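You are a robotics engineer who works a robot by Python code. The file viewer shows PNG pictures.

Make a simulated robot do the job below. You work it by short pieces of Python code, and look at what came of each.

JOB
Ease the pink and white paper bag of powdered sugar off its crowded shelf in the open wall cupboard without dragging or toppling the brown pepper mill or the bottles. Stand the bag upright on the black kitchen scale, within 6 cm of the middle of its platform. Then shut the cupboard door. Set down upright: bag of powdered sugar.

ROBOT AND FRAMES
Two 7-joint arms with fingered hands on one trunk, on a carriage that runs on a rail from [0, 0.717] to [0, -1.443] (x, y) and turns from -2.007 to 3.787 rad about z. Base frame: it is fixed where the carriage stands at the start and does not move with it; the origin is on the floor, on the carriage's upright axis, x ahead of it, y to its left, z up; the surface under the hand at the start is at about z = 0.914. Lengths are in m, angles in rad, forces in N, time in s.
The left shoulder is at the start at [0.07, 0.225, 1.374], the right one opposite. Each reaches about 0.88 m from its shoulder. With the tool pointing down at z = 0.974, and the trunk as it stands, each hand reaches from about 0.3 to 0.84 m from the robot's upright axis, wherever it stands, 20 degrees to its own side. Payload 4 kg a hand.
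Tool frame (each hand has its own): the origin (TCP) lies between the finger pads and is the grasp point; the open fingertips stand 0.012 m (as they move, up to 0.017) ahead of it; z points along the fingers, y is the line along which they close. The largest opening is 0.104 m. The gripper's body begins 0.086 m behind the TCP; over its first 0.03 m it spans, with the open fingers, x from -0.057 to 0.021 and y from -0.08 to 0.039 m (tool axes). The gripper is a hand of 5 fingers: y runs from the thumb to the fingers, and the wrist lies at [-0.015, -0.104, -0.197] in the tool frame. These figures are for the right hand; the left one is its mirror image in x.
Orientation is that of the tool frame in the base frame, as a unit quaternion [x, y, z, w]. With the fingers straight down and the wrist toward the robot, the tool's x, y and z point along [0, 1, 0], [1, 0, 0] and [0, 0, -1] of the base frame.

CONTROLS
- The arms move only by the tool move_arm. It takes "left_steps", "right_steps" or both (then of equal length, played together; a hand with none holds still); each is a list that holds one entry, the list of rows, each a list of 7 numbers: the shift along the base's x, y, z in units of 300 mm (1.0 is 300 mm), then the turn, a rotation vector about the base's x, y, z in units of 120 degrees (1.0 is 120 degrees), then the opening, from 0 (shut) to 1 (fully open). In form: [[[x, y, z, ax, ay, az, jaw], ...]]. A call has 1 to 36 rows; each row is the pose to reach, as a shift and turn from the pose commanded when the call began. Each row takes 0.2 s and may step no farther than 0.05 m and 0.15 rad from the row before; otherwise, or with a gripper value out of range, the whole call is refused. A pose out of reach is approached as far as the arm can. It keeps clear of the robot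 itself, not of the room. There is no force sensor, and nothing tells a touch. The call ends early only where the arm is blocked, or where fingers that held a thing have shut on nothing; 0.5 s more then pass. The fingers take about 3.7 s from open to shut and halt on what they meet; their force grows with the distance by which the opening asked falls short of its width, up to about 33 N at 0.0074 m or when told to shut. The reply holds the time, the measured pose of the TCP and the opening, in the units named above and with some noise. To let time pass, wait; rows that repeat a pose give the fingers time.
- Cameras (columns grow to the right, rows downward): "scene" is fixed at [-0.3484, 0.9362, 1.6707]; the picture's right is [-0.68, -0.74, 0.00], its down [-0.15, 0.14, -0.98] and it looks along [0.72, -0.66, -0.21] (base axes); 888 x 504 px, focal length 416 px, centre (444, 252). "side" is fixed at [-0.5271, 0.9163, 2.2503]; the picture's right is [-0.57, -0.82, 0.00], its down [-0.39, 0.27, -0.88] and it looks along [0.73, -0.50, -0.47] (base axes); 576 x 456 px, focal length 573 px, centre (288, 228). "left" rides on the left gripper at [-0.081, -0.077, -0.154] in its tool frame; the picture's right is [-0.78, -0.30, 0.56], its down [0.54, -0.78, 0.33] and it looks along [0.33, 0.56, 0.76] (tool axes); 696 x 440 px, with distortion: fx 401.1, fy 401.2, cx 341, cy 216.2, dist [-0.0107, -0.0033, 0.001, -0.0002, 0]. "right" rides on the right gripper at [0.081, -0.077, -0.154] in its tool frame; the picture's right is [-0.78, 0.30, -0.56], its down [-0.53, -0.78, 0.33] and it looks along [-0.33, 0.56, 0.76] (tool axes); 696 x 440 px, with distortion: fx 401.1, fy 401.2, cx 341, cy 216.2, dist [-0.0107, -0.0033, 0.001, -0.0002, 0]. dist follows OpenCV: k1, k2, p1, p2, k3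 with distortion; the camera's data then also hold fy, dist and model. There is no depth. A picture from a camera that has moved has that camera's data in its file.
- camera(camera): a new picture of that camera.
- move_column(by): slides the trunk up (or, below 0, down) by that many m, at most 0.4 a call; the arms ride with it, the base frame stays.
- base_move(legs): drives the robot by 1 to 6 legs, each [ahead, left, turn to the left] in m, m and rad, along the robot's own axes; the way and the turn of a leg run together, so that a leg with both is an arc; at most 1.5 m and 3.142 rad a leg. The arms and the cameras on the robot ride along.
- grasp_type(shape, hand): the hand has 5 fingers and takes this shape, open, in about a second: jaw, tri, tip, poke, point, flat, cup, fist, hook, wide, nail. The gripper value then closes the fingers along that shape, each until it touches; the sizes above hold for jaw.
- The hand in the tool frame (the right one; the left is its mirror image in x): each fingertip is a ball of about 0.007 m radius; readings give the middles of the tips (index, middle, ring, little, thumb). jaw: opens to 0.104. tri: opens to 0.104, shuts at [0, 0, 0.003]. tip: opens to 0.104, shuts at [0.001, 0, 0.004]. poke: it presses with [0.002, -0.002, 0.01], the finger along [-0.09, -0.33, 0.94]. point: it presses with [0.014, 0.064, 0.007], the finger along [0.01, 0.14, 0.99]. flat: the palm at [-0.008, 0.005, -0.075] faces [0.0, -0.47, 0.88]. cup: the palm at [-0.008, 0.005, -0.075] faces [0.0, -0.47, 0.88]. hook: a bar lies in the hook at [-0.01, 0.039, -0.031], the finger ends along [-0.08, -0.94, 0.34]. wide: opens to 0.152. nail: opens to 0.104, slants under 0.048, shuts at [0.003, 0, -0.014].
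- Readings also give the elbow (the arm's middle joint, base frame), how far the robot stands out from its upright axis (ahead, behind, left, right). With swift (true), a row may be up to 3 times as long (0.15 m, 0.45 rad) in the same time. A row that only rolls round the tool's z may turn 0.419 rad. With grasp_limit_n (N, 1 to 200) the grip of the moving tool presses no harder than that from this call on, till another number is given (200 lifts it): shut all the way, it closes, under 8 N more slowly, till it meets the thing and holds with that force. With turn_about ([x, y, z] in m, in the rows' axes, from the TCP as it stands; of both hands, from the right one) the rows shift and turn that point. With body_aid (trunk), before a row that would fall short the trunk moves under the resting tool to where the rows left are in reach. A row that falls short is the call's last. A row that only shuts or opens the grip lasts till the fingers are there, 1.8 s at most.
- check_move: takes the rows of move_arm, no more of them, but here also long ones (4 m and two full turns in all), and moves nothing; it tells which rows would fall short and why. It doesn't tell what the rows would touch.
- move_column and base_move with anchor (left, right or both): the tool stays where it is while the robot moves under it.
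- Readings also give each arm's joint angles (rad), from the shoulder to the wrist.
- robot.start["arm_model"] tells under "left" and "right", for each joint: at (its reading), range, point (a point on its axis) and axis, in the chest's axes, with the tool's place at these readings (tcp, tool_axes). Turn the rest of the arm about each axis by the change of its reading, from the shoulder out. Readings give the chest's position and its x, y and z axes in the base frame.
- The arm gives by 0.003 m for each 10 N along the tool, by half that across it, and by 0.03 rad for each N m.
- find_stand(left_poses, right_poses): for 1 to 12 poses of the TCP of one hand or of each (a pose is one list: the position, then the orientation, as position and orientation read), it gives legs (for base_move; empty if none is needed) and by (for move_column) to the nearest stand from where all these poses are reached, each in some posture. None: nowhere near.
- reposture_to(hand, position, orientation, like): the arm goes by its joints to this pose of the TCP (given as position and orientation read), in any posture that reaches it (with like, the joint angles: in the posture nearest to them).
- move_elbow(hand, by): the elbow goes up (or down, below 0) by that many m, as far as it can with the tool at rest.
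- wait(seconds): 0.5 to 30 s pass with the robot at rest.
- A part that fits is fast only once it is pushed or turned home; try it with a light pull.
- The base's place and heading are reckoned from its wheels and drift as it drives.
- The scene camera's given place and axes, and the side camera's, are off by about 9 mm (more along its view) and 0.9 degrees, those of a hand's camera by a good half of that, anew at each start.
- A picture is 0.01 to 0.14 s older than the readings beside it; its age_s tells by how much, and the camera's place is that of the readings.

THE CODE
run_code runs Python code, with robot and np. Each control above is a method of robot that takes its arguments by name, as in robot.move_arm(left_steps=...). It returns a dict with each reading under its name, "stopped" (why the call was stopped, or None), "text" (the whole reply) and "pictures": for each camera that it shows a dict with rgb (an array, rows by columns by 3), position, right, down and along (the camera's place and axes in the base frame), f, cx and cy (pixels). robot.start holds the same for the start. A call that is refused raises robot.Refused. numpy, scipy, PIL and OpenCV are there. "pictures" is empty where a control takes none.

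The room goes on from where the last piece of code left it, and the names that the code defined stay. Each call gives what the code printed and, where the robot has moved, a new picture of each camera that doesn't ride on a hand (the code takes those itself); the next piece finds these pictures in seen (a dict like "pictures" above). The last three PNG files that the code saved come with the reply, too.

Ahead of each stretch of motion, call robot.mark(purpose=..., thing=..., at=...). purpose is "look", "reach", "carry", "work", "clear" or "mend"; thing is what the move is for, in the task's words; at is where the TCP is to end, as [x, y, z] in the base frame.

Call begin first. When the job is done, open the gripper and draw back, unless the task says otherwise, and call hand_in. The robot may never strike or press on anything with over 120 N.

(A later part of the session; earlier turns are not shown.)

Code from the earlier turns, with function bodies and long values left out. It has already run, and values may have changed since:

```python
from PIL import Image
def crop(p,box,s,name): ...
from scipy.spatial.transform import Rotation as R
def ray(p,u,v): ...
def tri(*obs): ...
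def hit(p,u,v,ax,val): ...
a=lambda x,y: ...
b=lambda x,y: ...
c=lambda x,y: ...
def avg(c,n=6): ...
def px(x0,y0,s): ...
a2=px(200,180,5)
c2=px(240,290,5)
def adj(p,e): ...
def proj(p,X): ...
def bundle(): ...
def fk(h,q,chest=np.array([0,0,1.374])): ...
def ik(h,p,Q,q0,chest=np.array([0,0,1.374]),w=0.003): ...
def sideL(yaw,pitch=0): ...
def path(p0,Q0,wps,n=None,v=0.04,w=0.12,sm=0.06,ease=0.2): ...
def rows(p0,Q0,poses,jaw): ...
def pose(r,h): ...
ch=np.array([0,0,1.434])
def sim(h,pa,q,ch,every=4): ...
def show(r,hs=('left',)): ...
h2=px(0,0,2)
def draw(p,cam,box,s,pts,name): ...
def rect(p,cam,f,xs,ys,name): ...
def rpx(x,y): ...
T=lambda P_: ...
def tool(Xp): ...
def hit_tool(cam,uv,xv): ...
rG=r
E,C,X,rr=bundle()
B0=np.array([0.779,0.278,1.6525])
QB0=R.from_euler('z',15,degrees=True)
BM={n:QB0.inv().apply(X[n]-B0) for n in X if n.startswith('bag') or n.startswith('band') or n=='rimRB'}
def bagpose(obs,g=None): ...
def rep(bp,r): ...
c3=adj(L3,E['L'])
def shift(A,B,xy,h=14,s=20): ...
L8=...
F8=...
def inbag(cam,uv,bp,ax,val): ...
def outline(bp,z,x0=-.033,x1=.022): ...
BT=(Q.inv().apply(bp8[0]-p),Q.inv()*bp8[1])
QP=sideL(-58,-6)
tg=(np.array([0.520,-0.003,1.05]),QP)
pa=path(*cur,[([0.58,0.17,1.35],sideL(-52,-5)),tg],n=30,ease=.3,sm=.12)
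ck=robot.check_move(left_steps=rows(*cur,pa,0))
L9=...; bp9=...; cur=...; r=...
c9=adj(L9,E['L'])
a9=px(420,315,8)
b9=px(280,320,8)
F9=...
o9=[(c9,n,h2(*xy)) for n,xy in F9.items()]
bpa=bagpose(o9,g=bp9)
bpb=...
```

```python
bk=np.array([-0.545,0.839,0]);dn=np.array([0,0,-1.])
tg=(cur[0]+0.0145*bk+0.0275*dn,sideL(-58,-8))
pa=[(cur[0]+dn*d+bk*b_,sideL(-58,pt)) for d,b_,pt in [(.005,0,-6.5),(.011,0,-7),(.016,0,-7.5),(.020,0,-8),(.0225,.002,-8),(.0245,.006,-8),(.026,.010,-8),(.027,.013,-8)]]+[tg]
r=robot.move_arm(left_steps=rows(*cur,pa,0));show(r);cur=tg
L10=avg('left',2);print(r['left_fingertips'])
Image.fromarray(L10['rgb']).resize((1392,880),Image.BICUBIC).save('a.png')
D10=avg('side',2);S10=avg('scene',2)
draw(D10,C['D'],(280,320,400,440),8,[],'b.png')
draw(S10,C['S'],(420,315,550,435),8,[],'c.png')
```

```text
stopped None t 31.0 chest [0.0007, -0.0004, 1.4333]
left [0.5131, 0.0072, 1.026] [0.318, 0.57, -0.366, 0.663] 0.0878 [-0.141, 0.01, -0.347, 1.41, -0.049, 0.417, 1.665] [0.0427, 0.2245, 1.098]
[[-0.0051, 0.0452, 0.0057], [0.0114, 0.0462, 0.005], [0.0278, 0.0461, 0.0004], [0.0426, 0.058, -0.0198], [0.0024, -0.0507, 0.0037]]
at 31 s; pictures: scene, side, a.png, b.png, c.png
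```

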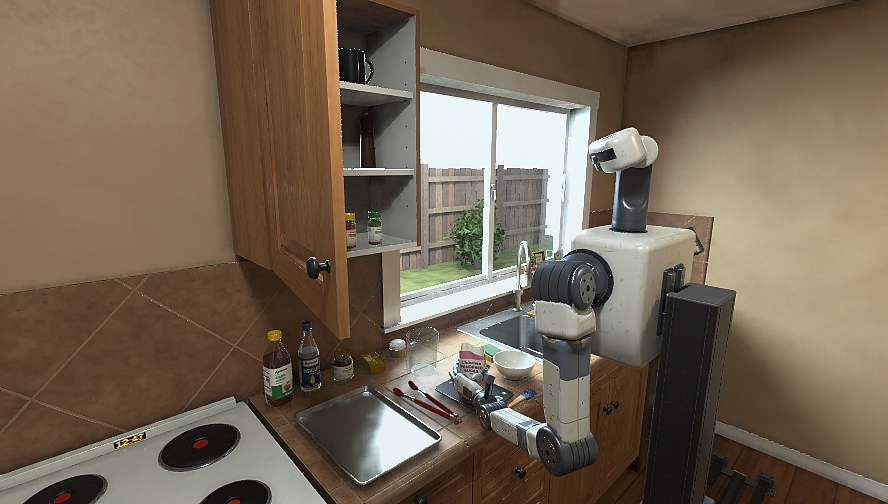

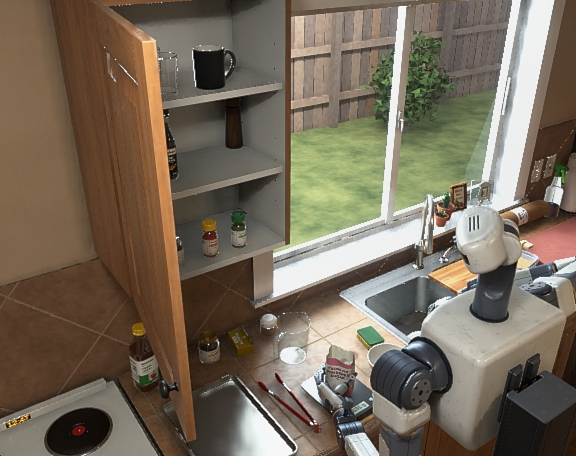

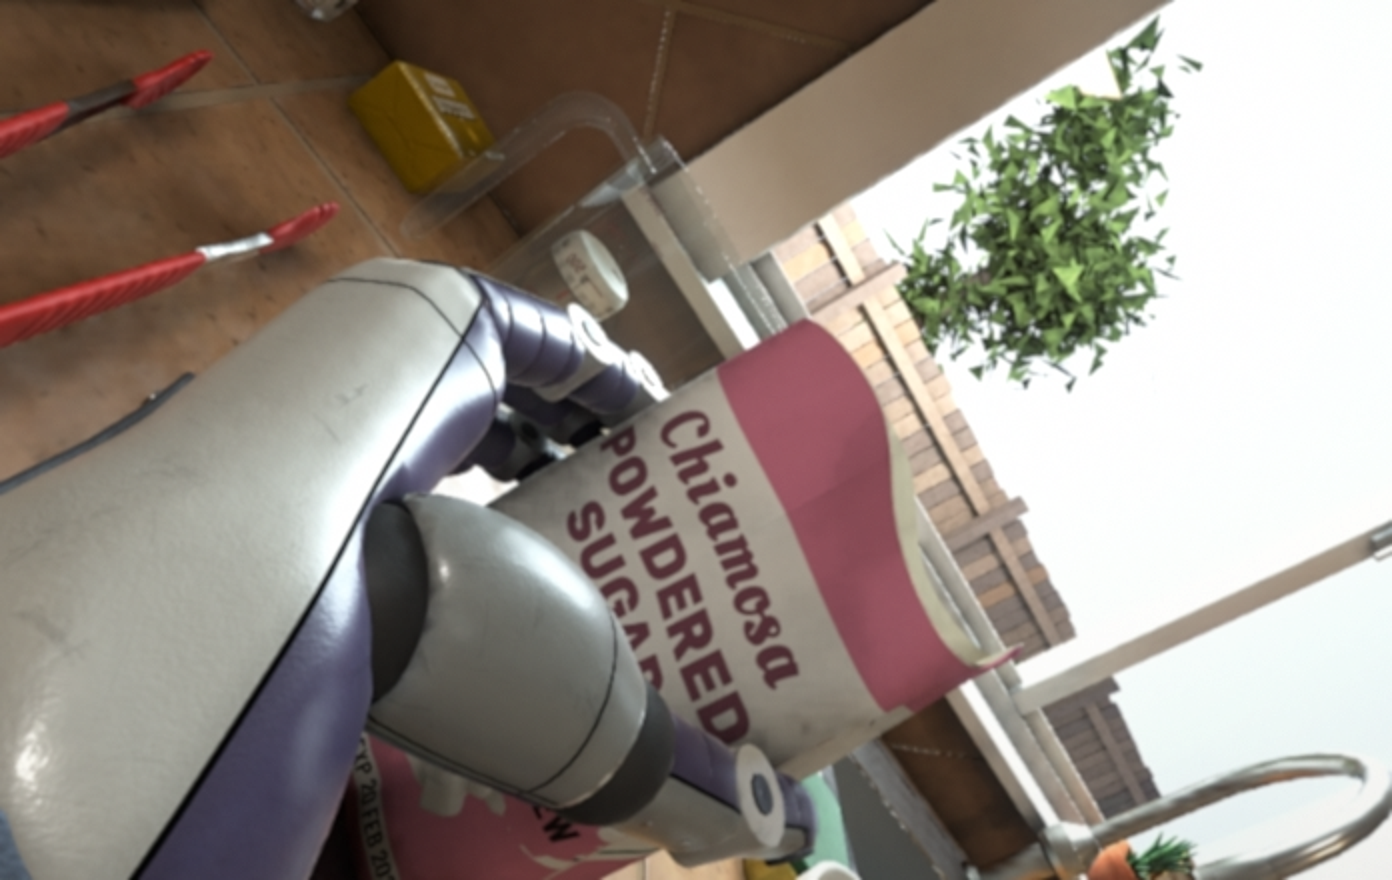

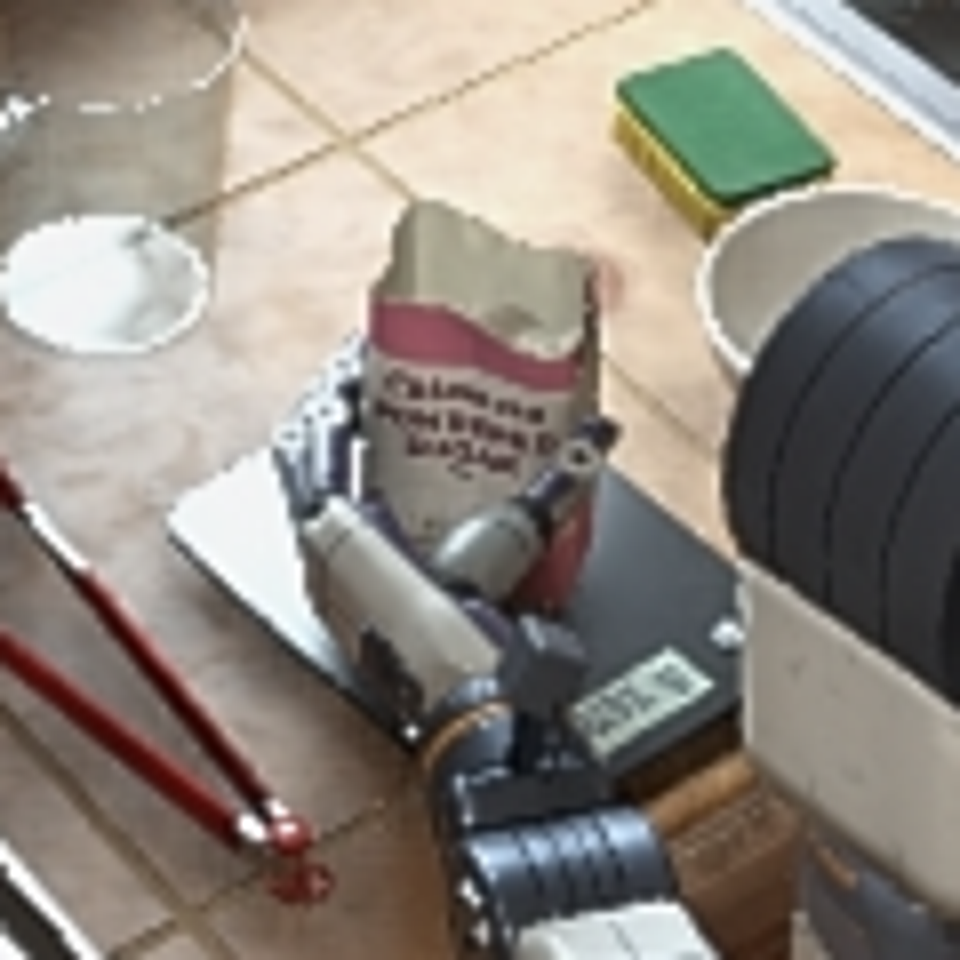

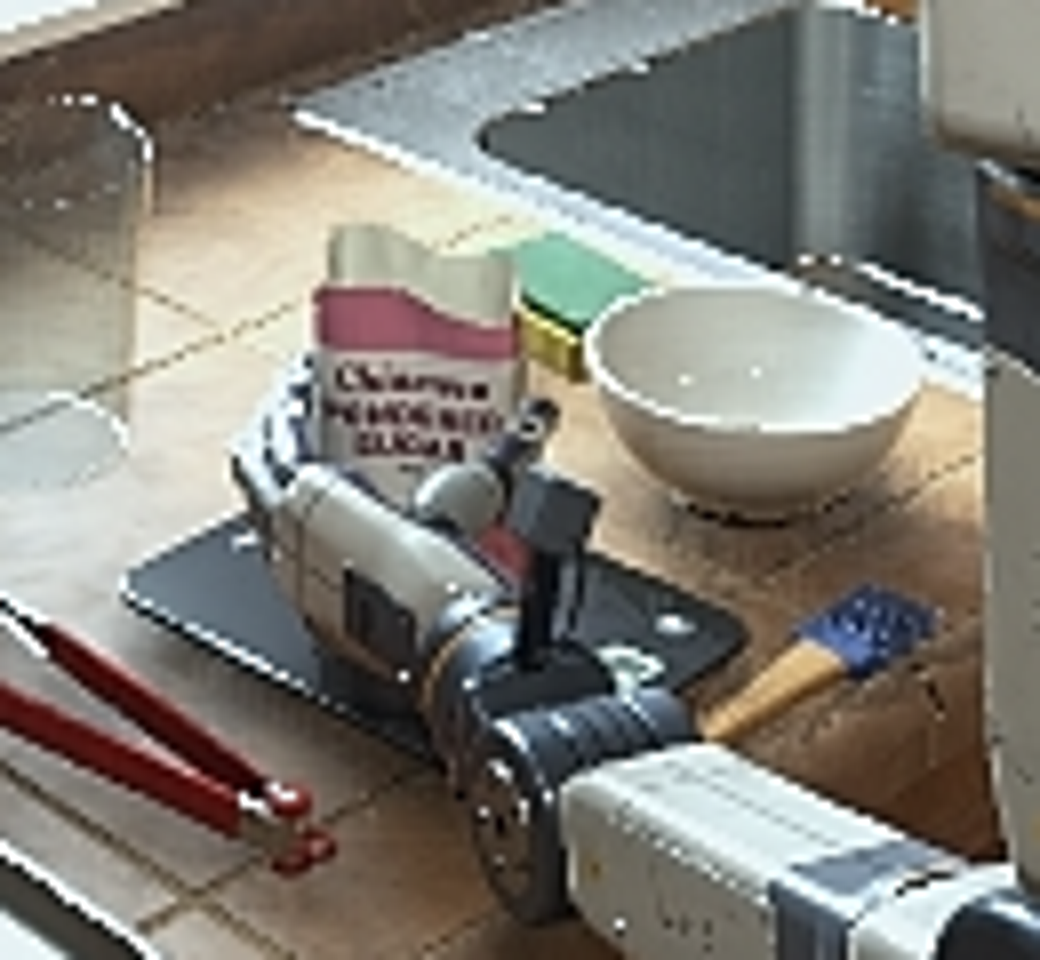

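```python
c10=adj(L10,E['L'])
F10=dict(bagC=(685,431),bagD=(727,717),baga=(779,671),bandR=(886,711),bandL=(718,367),rimRB=(1022,646),bagS=(588,523),bagO=(630,476),FEB=(372,822),W=(561,829))
bp10=bagpose([(c10,n,h2(*xy)) for n,xy in F10.items()],g=bp9);rep(bp10,r)
H=np.array([0.69,0.555,0]);TH0=99.8
U=lambda t:np.array([-np.sin(np.radians(t)),-np.cos(np.radians(t)),0]);N=lambda t:np.array([-np.cos(np.radians(t)),np.sin(np.radians(t)),0])
def ondoor(cam,uv,t=TH0,off=0):
    o,d=ray(cam,*uv);Xp=o+d*((H-o)@N(t)+off)/(d@N(t));return round((Xp-H)@U(t),3),round(Xp[2],3)
print([ondoor(C['S'],a2(*xy)) for xy in [(403,348),(613,525),(695,797),(366,455),(643,432)]])
print({n:X[n].round(3) for n in ['doorBO','doorBI','hinge','sideBO','botFR','knob']})
def upL(yaw,roll=0): return R.from_euler('z',yaw,degrees=True)*R.from_matrix(np.array([[0,1,0],[0,0,1],[1,0,0]]).T)*R.from_euler('z',roll,degrees=True)
TW=np.array([[-0.0057,0.0824,-0.0128],[0.0102,0.0801,-0.0109],[0.0285,0.0815,-0.014]])
def push(t,gap=0,s=.40,z=1.436,H=H):
    Q=upL(-0.66*t);T_=Q.apply(TW)
    p=H+U(t)*s+[0,0,z]-T_[1]
    p=p+N(t)*(0.007+gap-((p+T_-H)@N(t)).min())
    return p,Q
pp,Qp=push(TH0,.035)
ret=[(cur[0]+np.array([-0.05,0.085,0.025]),sideL(-60,-4))]
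way=ret+[([0.40,0.28,1.14],upL(-63,-60)),([0.315,0.685,1.245],Qp),(pp,Qp)]
pa1=path(*cur,way,sm=.04,ease=.15);print(len(pa1))
q=sim('left',pa1,np.array(r['left_joint angles']),ch,3)
pa2=[push(t) for t in np.linspace(TH0,0,11)]
print();q=sim('left',pa2,q,ch,1)
print(robot.check_move(left_steps=rows(*cur,pa1[1::2]+[pa1[-1]]+pa2,1))['text'])
for p,Q in pa1[-14:]:
    t_=p+Q.apply(TW);print(((t_-H)@N(TH0)).min().round(3),t_[:,2].max().round(3))
```

```text
rms 1.64
bottom [ 0.5184 -0.0069  0.9328] ypr [-57.8   1.4  -1. ]
corners z [np.float64(0.9341), np.float64(0.9327), np.float64(0.9328), np.float64(0.9314)]
tips in bag [[-0.0121, 0.0464, 0.0999], [-0.0099, 0.0478, 0.0836], [-0.0117, 0.0481, 0.0666], [-0.029, 0.0604, 0.0489], [-0.0131, -0.0493, 0.09]]
[(np.float64(0.115), np.float64(1.476)), (np.float64(0.425), np.float64(1.471)), (np.float64(0.496), np.float64(1.402)), (np.float64(0.006), np.float64(1.403)), (np.float64(0.463), np.float64(1.51))]
{'doorBO': array([0.202, 0.639, 1.401]), 'doorBI': array([0.198, 0.622, 1.401]), 'hinge': array([0.707, 0.549, 1.4  ]), 'sideBO': array([0.708, 0.059, 1.4  ]), 'botFR': array([0.709, 0.076, 1.416]), 'knob': array([0.241, 0.656, 1.51 ])}
26
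0 [0.51  0.013 1.024] [-0.15  0.03 -0.35  1.42 -0.05  0.41  1.67] 0.0 [[0.04, 0.23, 1.09], [0.32, 0.12, 0.98]]
3 [0.474 0.076 1.043] [-0.28  0.22 -0.33  1.65 -0.02  0.33  1.75] 0.0 [[-0.0, 0.29, 1.11], [0.29, 0.19, 1.01]]
6 [0.435 0.176 1.088] [-0.42  0.46 -0.18  1.8  -0.02  0.48  1.77] 0.0 [[-0.04, 0.37, 1.15], [0.26, 0.3, 1.04]]
9 [0.402 0.277 1.136] [-0.56  0.63  0.07  1.79 -0.01  0.77  1.76] 0.0 [[-0.06, 0.43, 1.19], [0.24, 0.41, 1.07]]
12 [0.378 0.386 1.168] [-0.56  0.74  0.26  1.56  0.02  1.17  1.74] 0.0 [[-0.05, 0.46, 1.21], [0.23, 0.54, 1.08]]
15 [0.354 0.497 1.196] [-0.4   0.85  0.34  1.15  0.03  1.61  1.73] 0.0 [[0.0, 0.49, 1.22], [0.24, 0.66, 1.1]]
18 [0.331 0.608 1.225] [-0.11  0.97  0.35  0.68  0.    1.99  1.74] 0.0284 [[0.07, 0.51, 1.25], [0.23, 0.76, 1.13]]
21 [0.31  0.673 1.281] [-0.15  1.03  0.58  0.7   0.    1.99  1.79] 0.0714 [[0.06, 0.52, 1.27], [0.21, 0.8, 1.2]]
24 [0.3   0.659 1.351] [-0.13  1.07  0.69  0.74 -0.    1.99  1.92] 0.038 [[0.07, 0.53, 1.28], [0.22, 0.81, 1.26]]
25 [0.299 0.658 1.356] [-0.13  1.08  0.7   0.74 -0.    1.99  1.93] 0.0357 [[0.07, 0.53, 1.28], [0.22, 0.81, 1.26]]

0 [0.293 0.623 1.356] [-0.19  1.04  0.73  0.84 -0.    1.99  1.91] 0.0129 [[0.05, 0.52, 1.27], [0.22, 0.8, 1.25]]
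1 [0.287 0.553 1.356] [-0.4   0.82  0.94  1.29 -0.08  1.73  1.85] 0.0001 [[-0.01, 0.48, 1.23], [0.2, 0.73, 1.25]]
2 [0.293 0.482 1.356] [-0.49  0.62  0.99  1.66 -0.16  1.47  1.78] 0.0 [[-0.05, 0.43, 1.19], [0.18, 0.65, 1.25]]
3 [0.311 0.413 1.356] [-0.53  0.45  0.94  1.95 -0.26  1.23  1.71] 0.0 [[-0.07, 0.39, 1.17], [0.18, 0.57, 1.25]]
4 [0.341 0.349 1.356] [-0.52  0.33  0.82  2.17 -0.39  1.    1.62] 0.0 [[-0.07, 0.35, 1.15], [0.2, 0.49, 1.25]]
5 [0.381 0.29  1.356] [-0.46  0.25  0.62  2.32 -0.57  0.75  1.53] 0.0 [[-0.06, 0.32, 1.13], [0.22, 0.41, 1.25]]
6 [0.432 0.24  1.356] [-0.35  0.2   0.36  2.36 -0.77  0.5   1.43] 0.0 [[-0.03, 0.3, 1.12], [0.26, 0.34, 1.25]]
7 [0.49  0.199 1.356] [-0.19  0.15  0.12  2.3  -0.95  0.29  1.34] 0.0 [[0.03, 0.28, 1.1], [0.31, 0.28, 1.25]]
8 [0.555 0.169 1.356] [-0.01  0.03 -0.01  2.16 -1.07  0.18  1.22] 0.0 [[0.09, 0.24, 1.09], [0.37, 0.23, 1.25]]
9 [0.623 0.151 1.356] [ 0.16 -0.17  0.02  1.95 -1.12  0.21  1.04] 0.0 [[0.14, 0.17, 1.11], [0.43, 0.19, 1.25]]
10 [0.694 0.145 1.356] [ 0.36 -0.38  0.17  1.69 -1.06  0.31  0.72] 0.0001 [[0.2, 0.1, 1.14], [0.5, 0.16, 1.25]]
left hand would fall short: row 10, 11, 12, 13, 14, 15, 25 (row 10: joint 6 at its end (1 is at the shoulder); short by 0.064 m and 0.157 rad; another posture of the arm reaches the last pose; with body_aid the robot looks for a place from which the rows are in reach)
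left fingertips at the last pose, as now bent (base frame): [[0.698, 0.14, 1.403], [0.698, 0.157, 1.402], [0.694, 0.173, 1.403], [0.673, 0.188, 1.414], [0.697, 0.146, 1.305]]
-0.177 1.23
-0.146 1.245
-0.115 1.259
-0.084 1.272
-0.053 1.284
-0.023 1.296
0.008 1.307
0.037 1.318
0.056 1.335
0.06 1.363
0.053 1.395
0.047 1.419
0.043 1.434
0.042 1.438
at 31 s; pictures: scene, side
```

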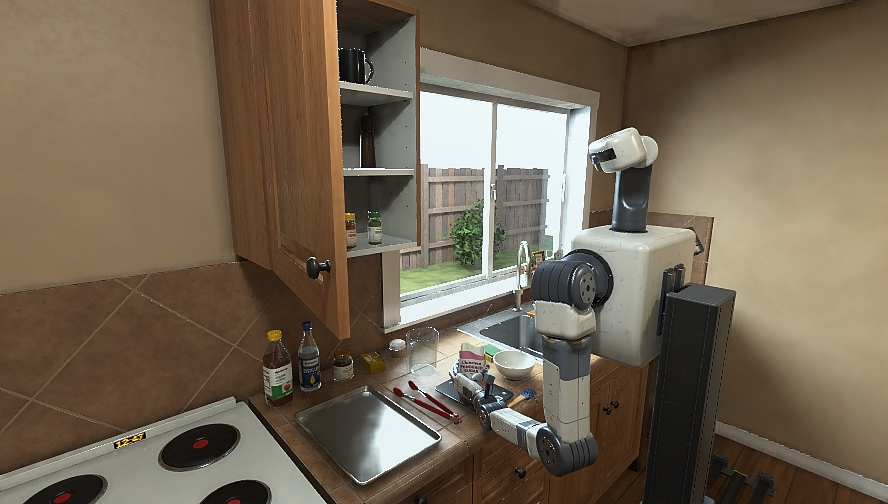

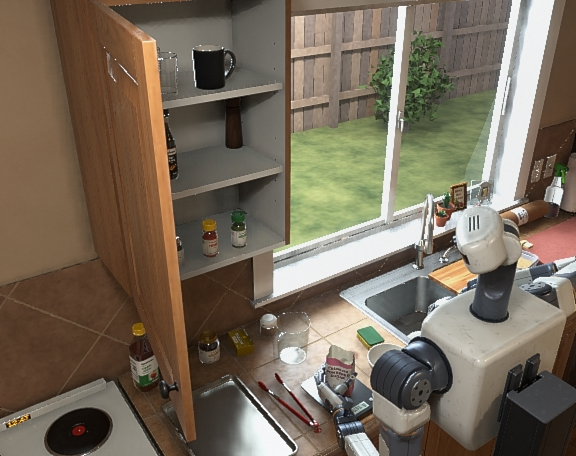

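```python
def push(t,gap=0,s=.41,z=1.437,H=H):
    Q=upL(Y1+(Y0-Y1)*np.sin(np.radians(min(t,90))));T_=Q.apply(TW)
    p=H+U(t)*s+[0,0,z]-T_[1]
    p=p+N(t)*(0.007+gap-((p+T_-H)@N(t)).min())
    return p,Q
for Y0,Y1 in [(-52,-20),(-46,-20),(-40,-24),(-34,-28)]:
    pp,Qp=push(TH0,.025)
    way=ret+[([0.41,0.28,1.15],upL(-48,-60)),([0.305,0.675,1.285],upL(Y0+10)),(pp,Qp)]
    pa1=path(*cur,way,sm=.035,ease=.15)
    pa2=[push(t) for t in np.linspace(TH0,0,11)]
    print(Y0,Y1,robot.check_move(left_steps=rows(*cur,pa1[1::2]+[pa1[-1]]+pa2,1))['text'].split('\n')[0][:200])
    q=np.array(r['left_joint angles']);qs=[]
    for p,Q in pa1+pa2: q,e=ik('left',p,Q,q,ch);qs.append(q)
    print(np.min(qs,0).round(2),np.max(qs,0).round(2))
    print([(float(((p+Q.apply(TW)-H)@N(TH0)).min().round(3)),float((p+Q.apply(TW))[:,2].max().round(3))) for p,Q in pa1[-9:]])
```

```text
-52 -20 every row is in reach
[-0.67  0.03 -0.35  0.63 -0.75  0.25  0.96] [0.38 1.09 0.98 2.27 0.08 1.96 1.75]
[(-0.059, 1.313), (-0.031, 1.327), (-0.004, 1.341), (0.023, 1.354), (0.042, 1.371), (0.044, 1.397), (0.038, 1.42), (0.033, 1.434), (0.032, 1.439)]
-46 -20 every row is in reach
[-0.72  0.03 -0.35  0.78 -0.7   0.23  0.93] [0.38 1.04 1.01 2.3  0.07 1.81 1.75]
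[(-0.059, 1.313), (-0.032, 1.327), (-0.005, 1.341), (0.021, 1.354), (0.04, 1.371), (0.043, 1.397), (0.038, 1.42), (0.033, 1.434), (0.032, 1.439)]
-40 -24 every row is in reach
[-0.74  0.03 -0.35  0.91 -0.64  0.25  0.97] [0.39 0.98 1.04 2.32 0.06 1.69 1.75]
[(-0.06, 1.313), (-0.033, 1.327), (-0.006, 1.34), (0.02, 1.354), (0.039, 1.371), (0.042, 1.396), (0.037, 1.42), (0.033, 1.434), (0.032, 1.439)]
-34 -28 every row is in reach
[-0.76  0.03 -0.35  1.03 -0.6   0.26  1.01] [0.41 0.92 1.07 2.35 0.04 1.57 1.75]
[(-0.06, 1.313), (-0.034, 1.327), (-0.007, 1.34), (0.018, 1.354), (0.038, 1.37), (0.041, 1.396), (0.037, 1.42), (0.033, 1.434), (0.032, 1.439)]
at 31 s; pictures: scene, side
```

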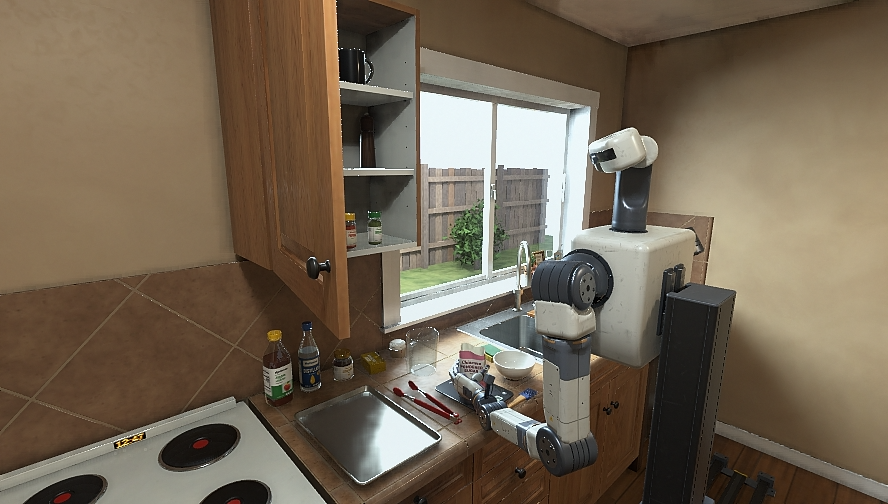

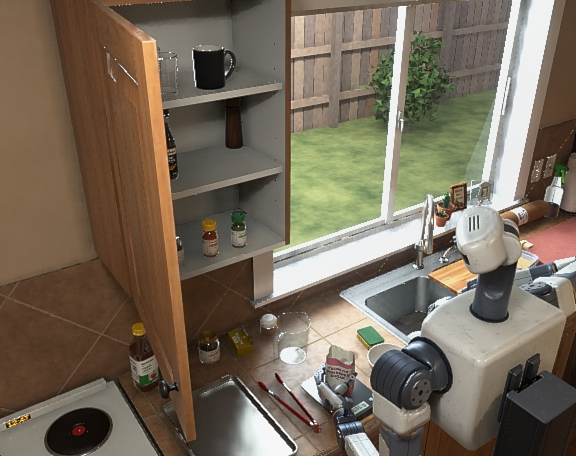

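```python
Y0,Y1=-46,-20
robot.mark(purpose='clear',thing='bag of powdered sugar',at=ret[0][0].tolist())
r=robot.move_arm(left_steps=[[[0,0,0,0,0,0,0.85]]]);show(r)
if r['left_width']>0.115:
    pa=path(*cur,ret,n=5,ease=.3)
    r=robot.move_arm(left_steps=rows(*cur,pa,np.linspace(.88,1,5)));show(r);cur=ret[0]
L11=avg('left',2)
Image.fromarray(L11['rgb']).resize((1392,880),Image.BICUBIC).save('a.png')
D11=avg('side',2)
draw(D11,C['D'],(280,320,400,440),8,[],'b.png')
```

```text
stopped None t 33.3 chest [0.0004, -0.0001, 1.4332]
left [0.512, 0.0095, 1.0236] [0.318, 0.575, -0.365, 0.659] 0.1282 [-0.141, 0.014, -0.349, 1.41, -0.047, 0.407, 1.665] [0.0442, 0.2241, 1.0936]
stopped None t 34.8 chest [0.0004, -0.0004, 1.4333]
left [0.4627, 0.0942, 1.0481] [0.342, 0.591, -0.366, 0.632] 0.1518 [-0.318, 0.281, -0.309, 1.723, -0.031, 0.298, 1.798] [-0.0147, 0.3134, 1.1154]
at 35 s; pictures: scene, side, a.png, b.png
```

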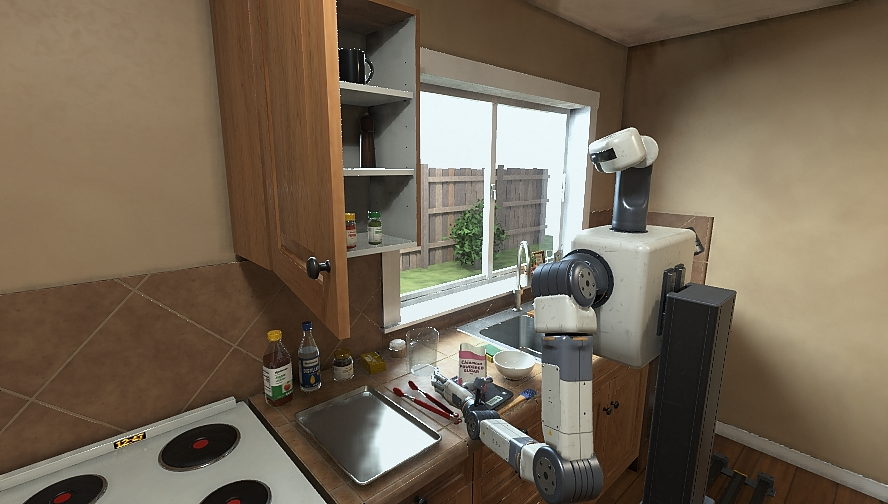

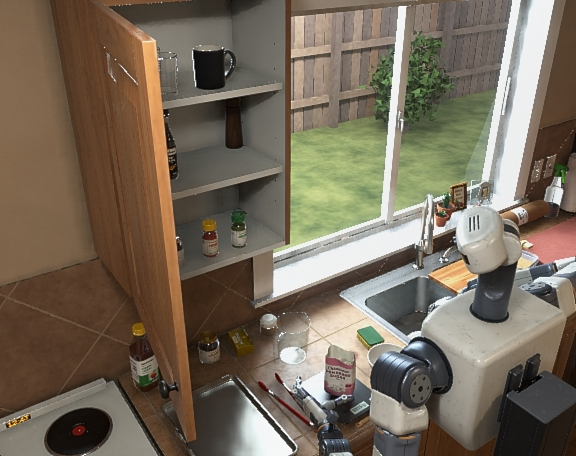

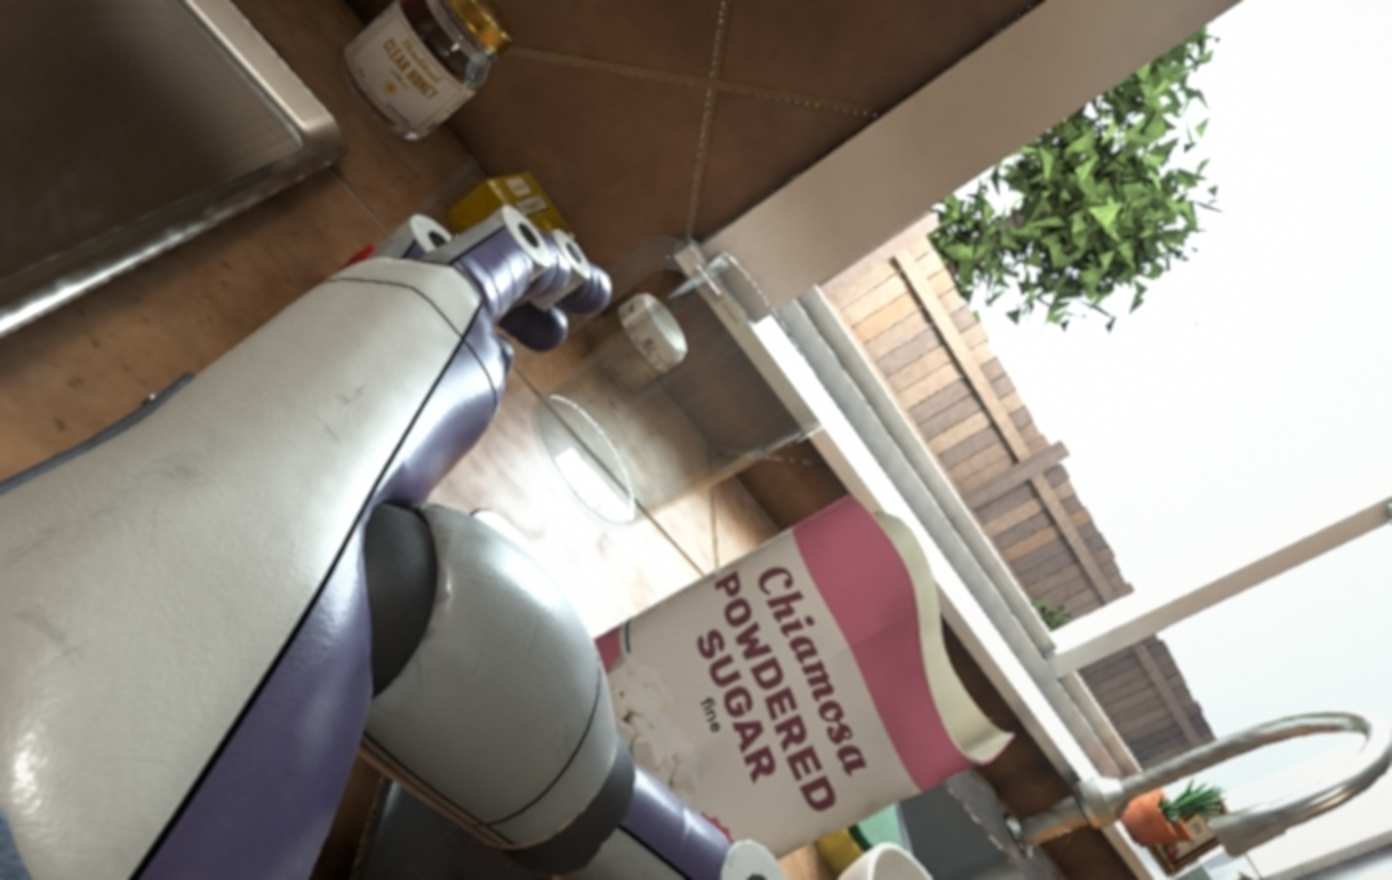

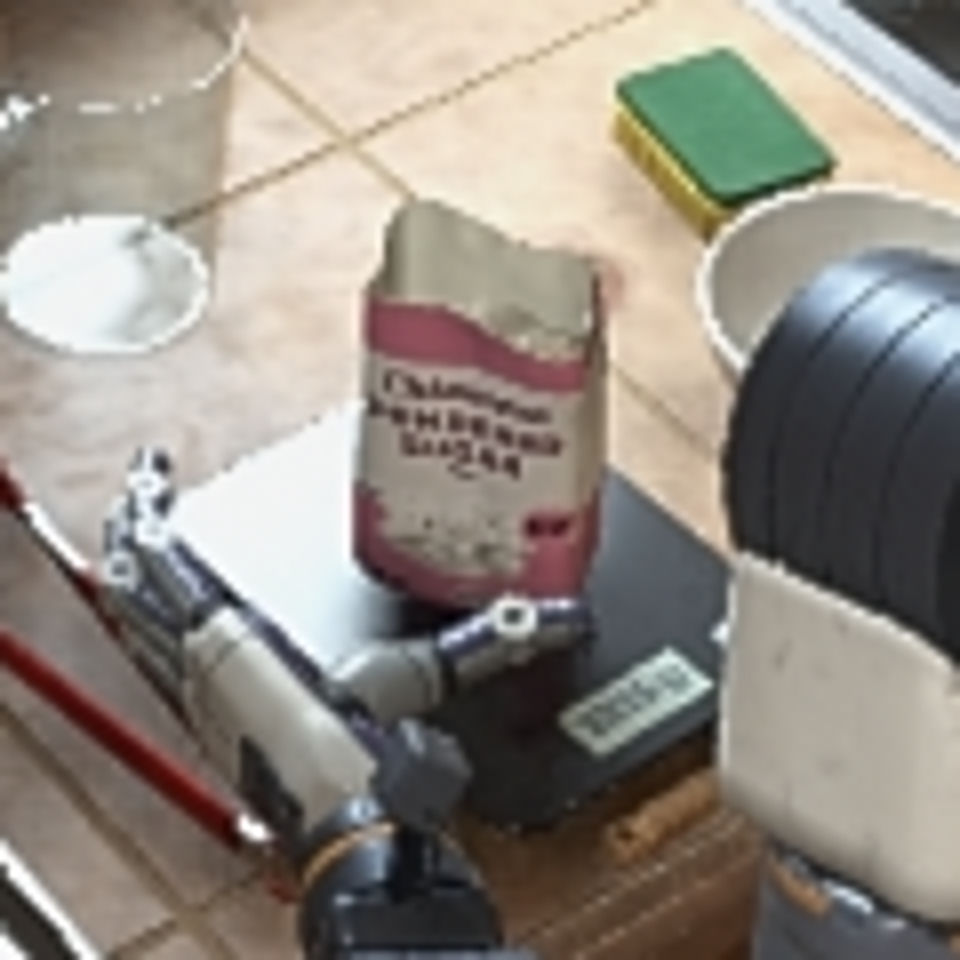

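```python
print(r['left_fingertips']);TW=np.array(r['left_fingertips'][:3])
pp,Qp=push(TH0,.025)
way=[([0.41,0.28,1.15],upL(-48,-60)),([0.305,0.675,1.283],upL(Y0+10)),(pp,Qp)]
pa1=path(*cur,way,sm=.04,ease=.18)
ck=robot.check_move(left_steps=rows(*cur,pa1,1));print(ck['text'])
if 'every row is in reach' in ck['text']:
    robot.mark(purpose='reach',thing='cupboard door',at=pp.tolist())
    r=robot.move_arm(left_steps=rows(*cur,pa1,1));show(r);cur=(pp,Qp);print(pp)
    p,Q=pose(r,'left');tips=p+Q.apply(r['left_fingertips']);print(tips.round(3))
    L12=avg('left',2);Image.fromarray(L12['rgb']).resize((1392,880),Image.BICUBIC).save('a.png')
    S12=avg('scene',2);draw(S12,C['S'],(230,230,430,410),5,tips,'b.png')
    D12=avg('side',2);draw(D12,C['D'],(280,320,400,440),8,[],'c.png')
```

```text
[[-0.0053, 0.0821, -0.015], [0.0117, 0.0825, -0.013], [0.0281, 0.0825, -0.0165], [0.0453, 0.0759, -0.0355], [0.0002, -0.0829, -0.0148]]
every row is in reach
left fingertips at the last pose, as now bent (base frame): [[0.279, 0.658, 1.437], [0.293, 0.668, 1.438], [0.302, 0.683, 1.438], [0.302, 0.707, 1.431], [0.283, 0.662, 1.272]]
stopped None t 39.9 chest [0.0002, -0.0001, 1.433]
left [0.2932, 0.6495, 1.3553] [0.657, 0.266, 0.263, 0.655] 0.1518 [-0.454, 1.025, 0.867, 0.892, 0.058, 1.796, 1.672] [0.0114, 0.5231, 1.2836]
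[0.29417768 0.6511942  1.3545    ]
[[0.279 0.657 1.437]
 [0.293 0.667 1.438]
 [0.302 0.681 1.438]
 [0.302 0.706 1.431]
 [0.283 0.66  1.272]]
at 40 s; pictures: scene, side, a.png, b.png, c.png
```

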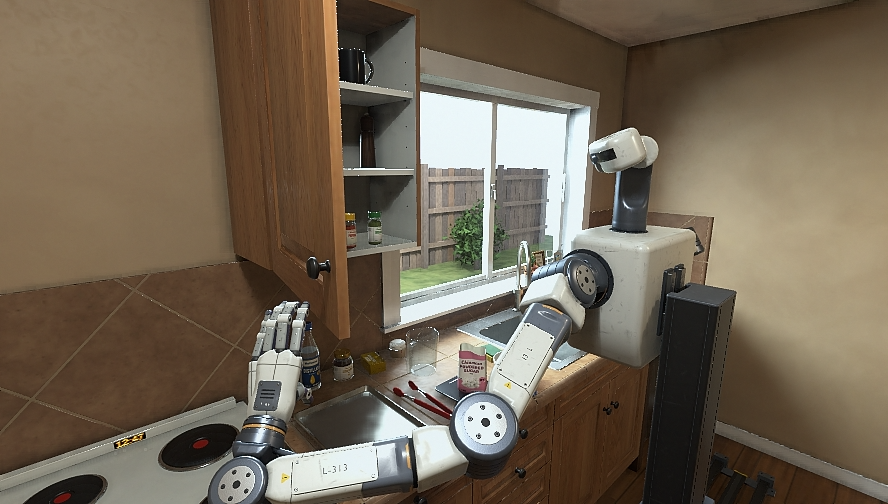

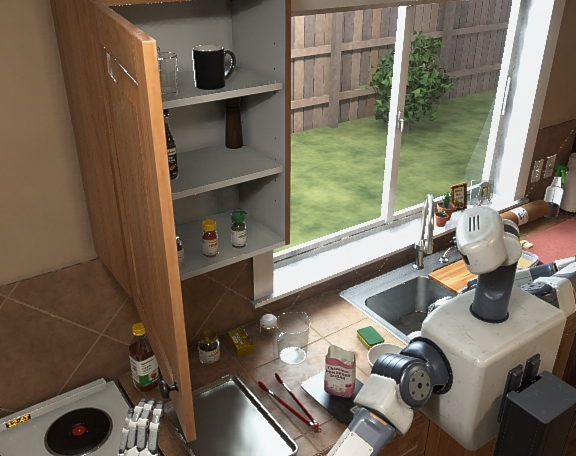

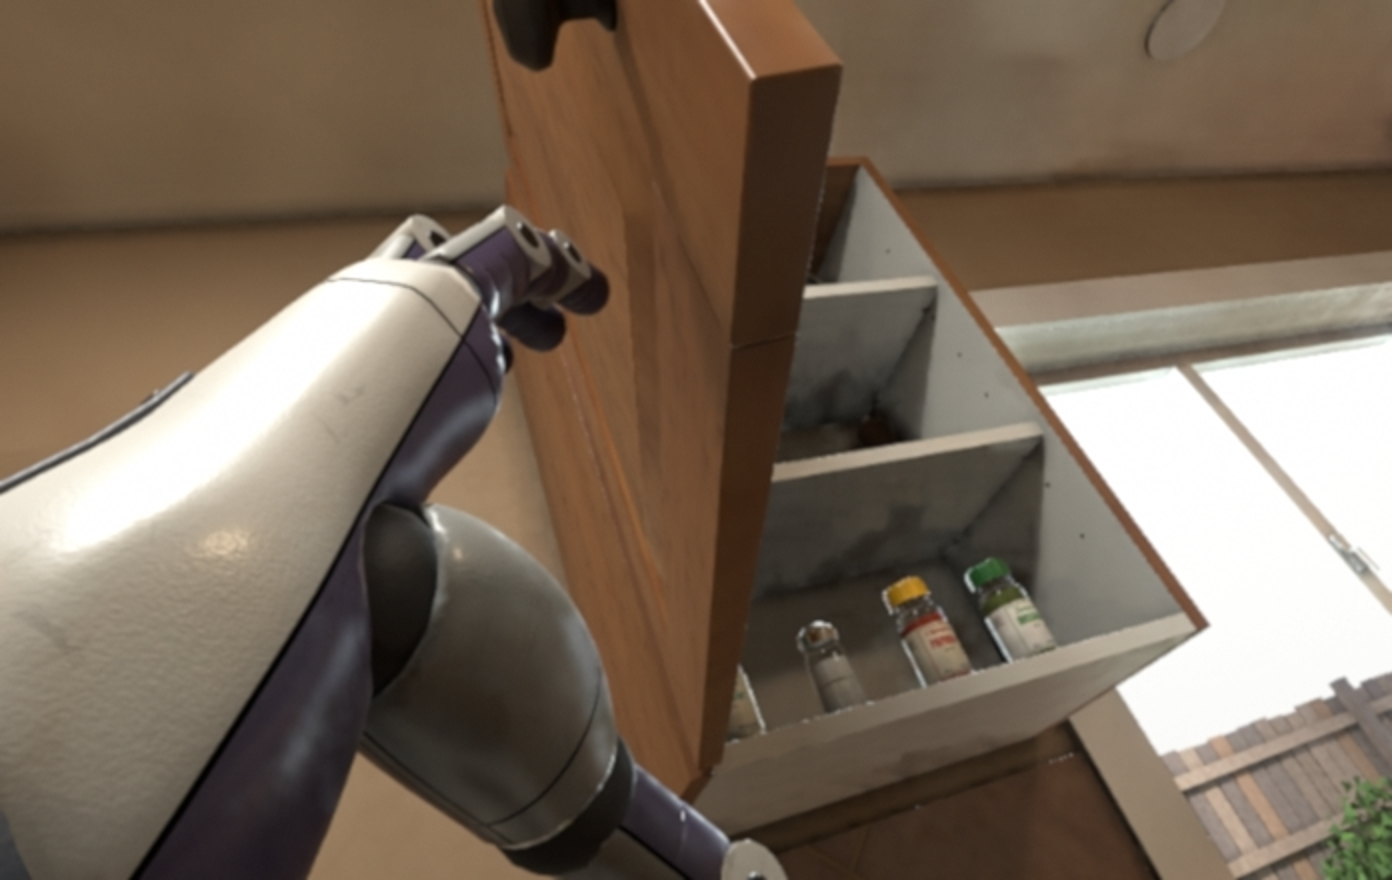

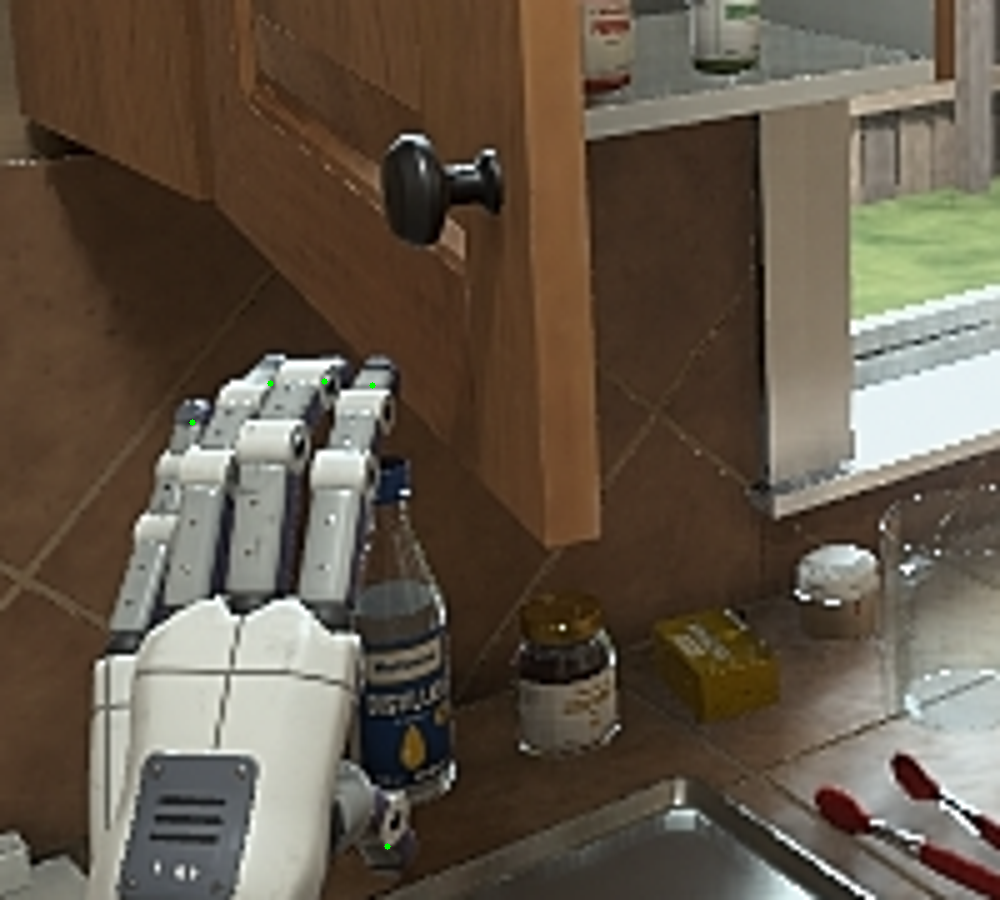

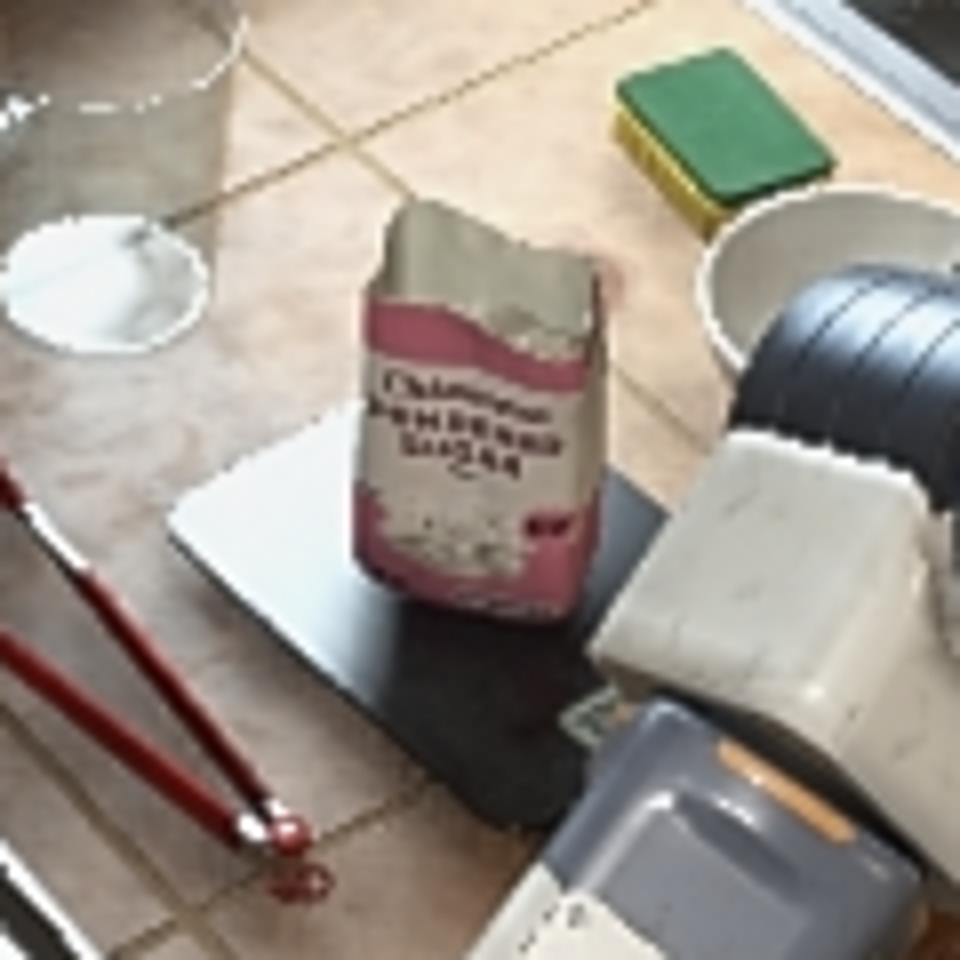

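```python
n=34;u=(np.arange(n)+.5)/n;vel=np.minimum(1,np.minimum((u+.04)/.25,(1-u)/.35));t=np.cumsum(vel)/vel.sum()
ths=(TH0+3.5)+(6-(TH0+3.5))*t
pa2=[push(min(a_,TH0),max(0,np.radians(a_-TH0)*.41)) for a_ in ths]
ck=robot.check_move(left_steps=rows(*cur,pa2+[push(0,-.004)],1));print(ck['text'])
if 'every row is in reach' in ck['text']:
    robot.mark(purpose='work',thing='cupboard door',at=push(0)[0].tolist())
    r=robot.move_arm(left_steps=rows(*cur,pa2,1));show(r);cur=pa2[-1];print(cur[0],r['left_fingertips'])
    p,Q=pose(r,'left');tips=p+Q.apply(r['left_fingertips']);print(tips.round(3))
    L13=avg('left',2);Image.fromarray(L13['rgb']).resize((1392,880),Image.BICUBIC).save('a.png')
    S13=avg('scene',2);draw(S13,C['S'],(240,180,460,330),5,tips,'b.png')
    D13=avg('side',2);draw(D13,C['D'],(110,180,330,330),5,tips,'c.png')
```

```text
every row is in reach
left fingertips at the last pose, as now bent (base frame): [[0.676, 0.129, 1.437], [0.684, 0.144, 1.438], [0.686, 0.162, 1.438], [0.675, 0.184, 1.431], [0.678, 0.134, 1.272]]
stopped None t 47.0 chest [0.0, -0.0001, 1.4332]
left [0.6461, 0.1336, 1.3557] [0.588, 0.392, 0.391, 0.59] 0.1518 [0.281, 0.141, -0.126, 1.81, -0.639, 0.236, 0.955] [0.185, 0.2733, 1.1168]
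[0.64629665 0.13230767 1.3545    ] [[-0.0056, 0.0826, -0.0155], [0.0109, 0.0831, -0.0142], [0.0281, 0.0825, -0.0165], [0.0453, 0.0759, -0.0355], [0.0002, -0.0829, -0.0148]]
[[0.63  0.135 1.438]
 [0.637 0.149 1.439]
 [0.642 0.166 1.438]
 [0.631 0.189 1.431]
 [0.633 0.139 1.273]]
at 47 s; pictures: scene, side, a.png, b.png, c.png
```

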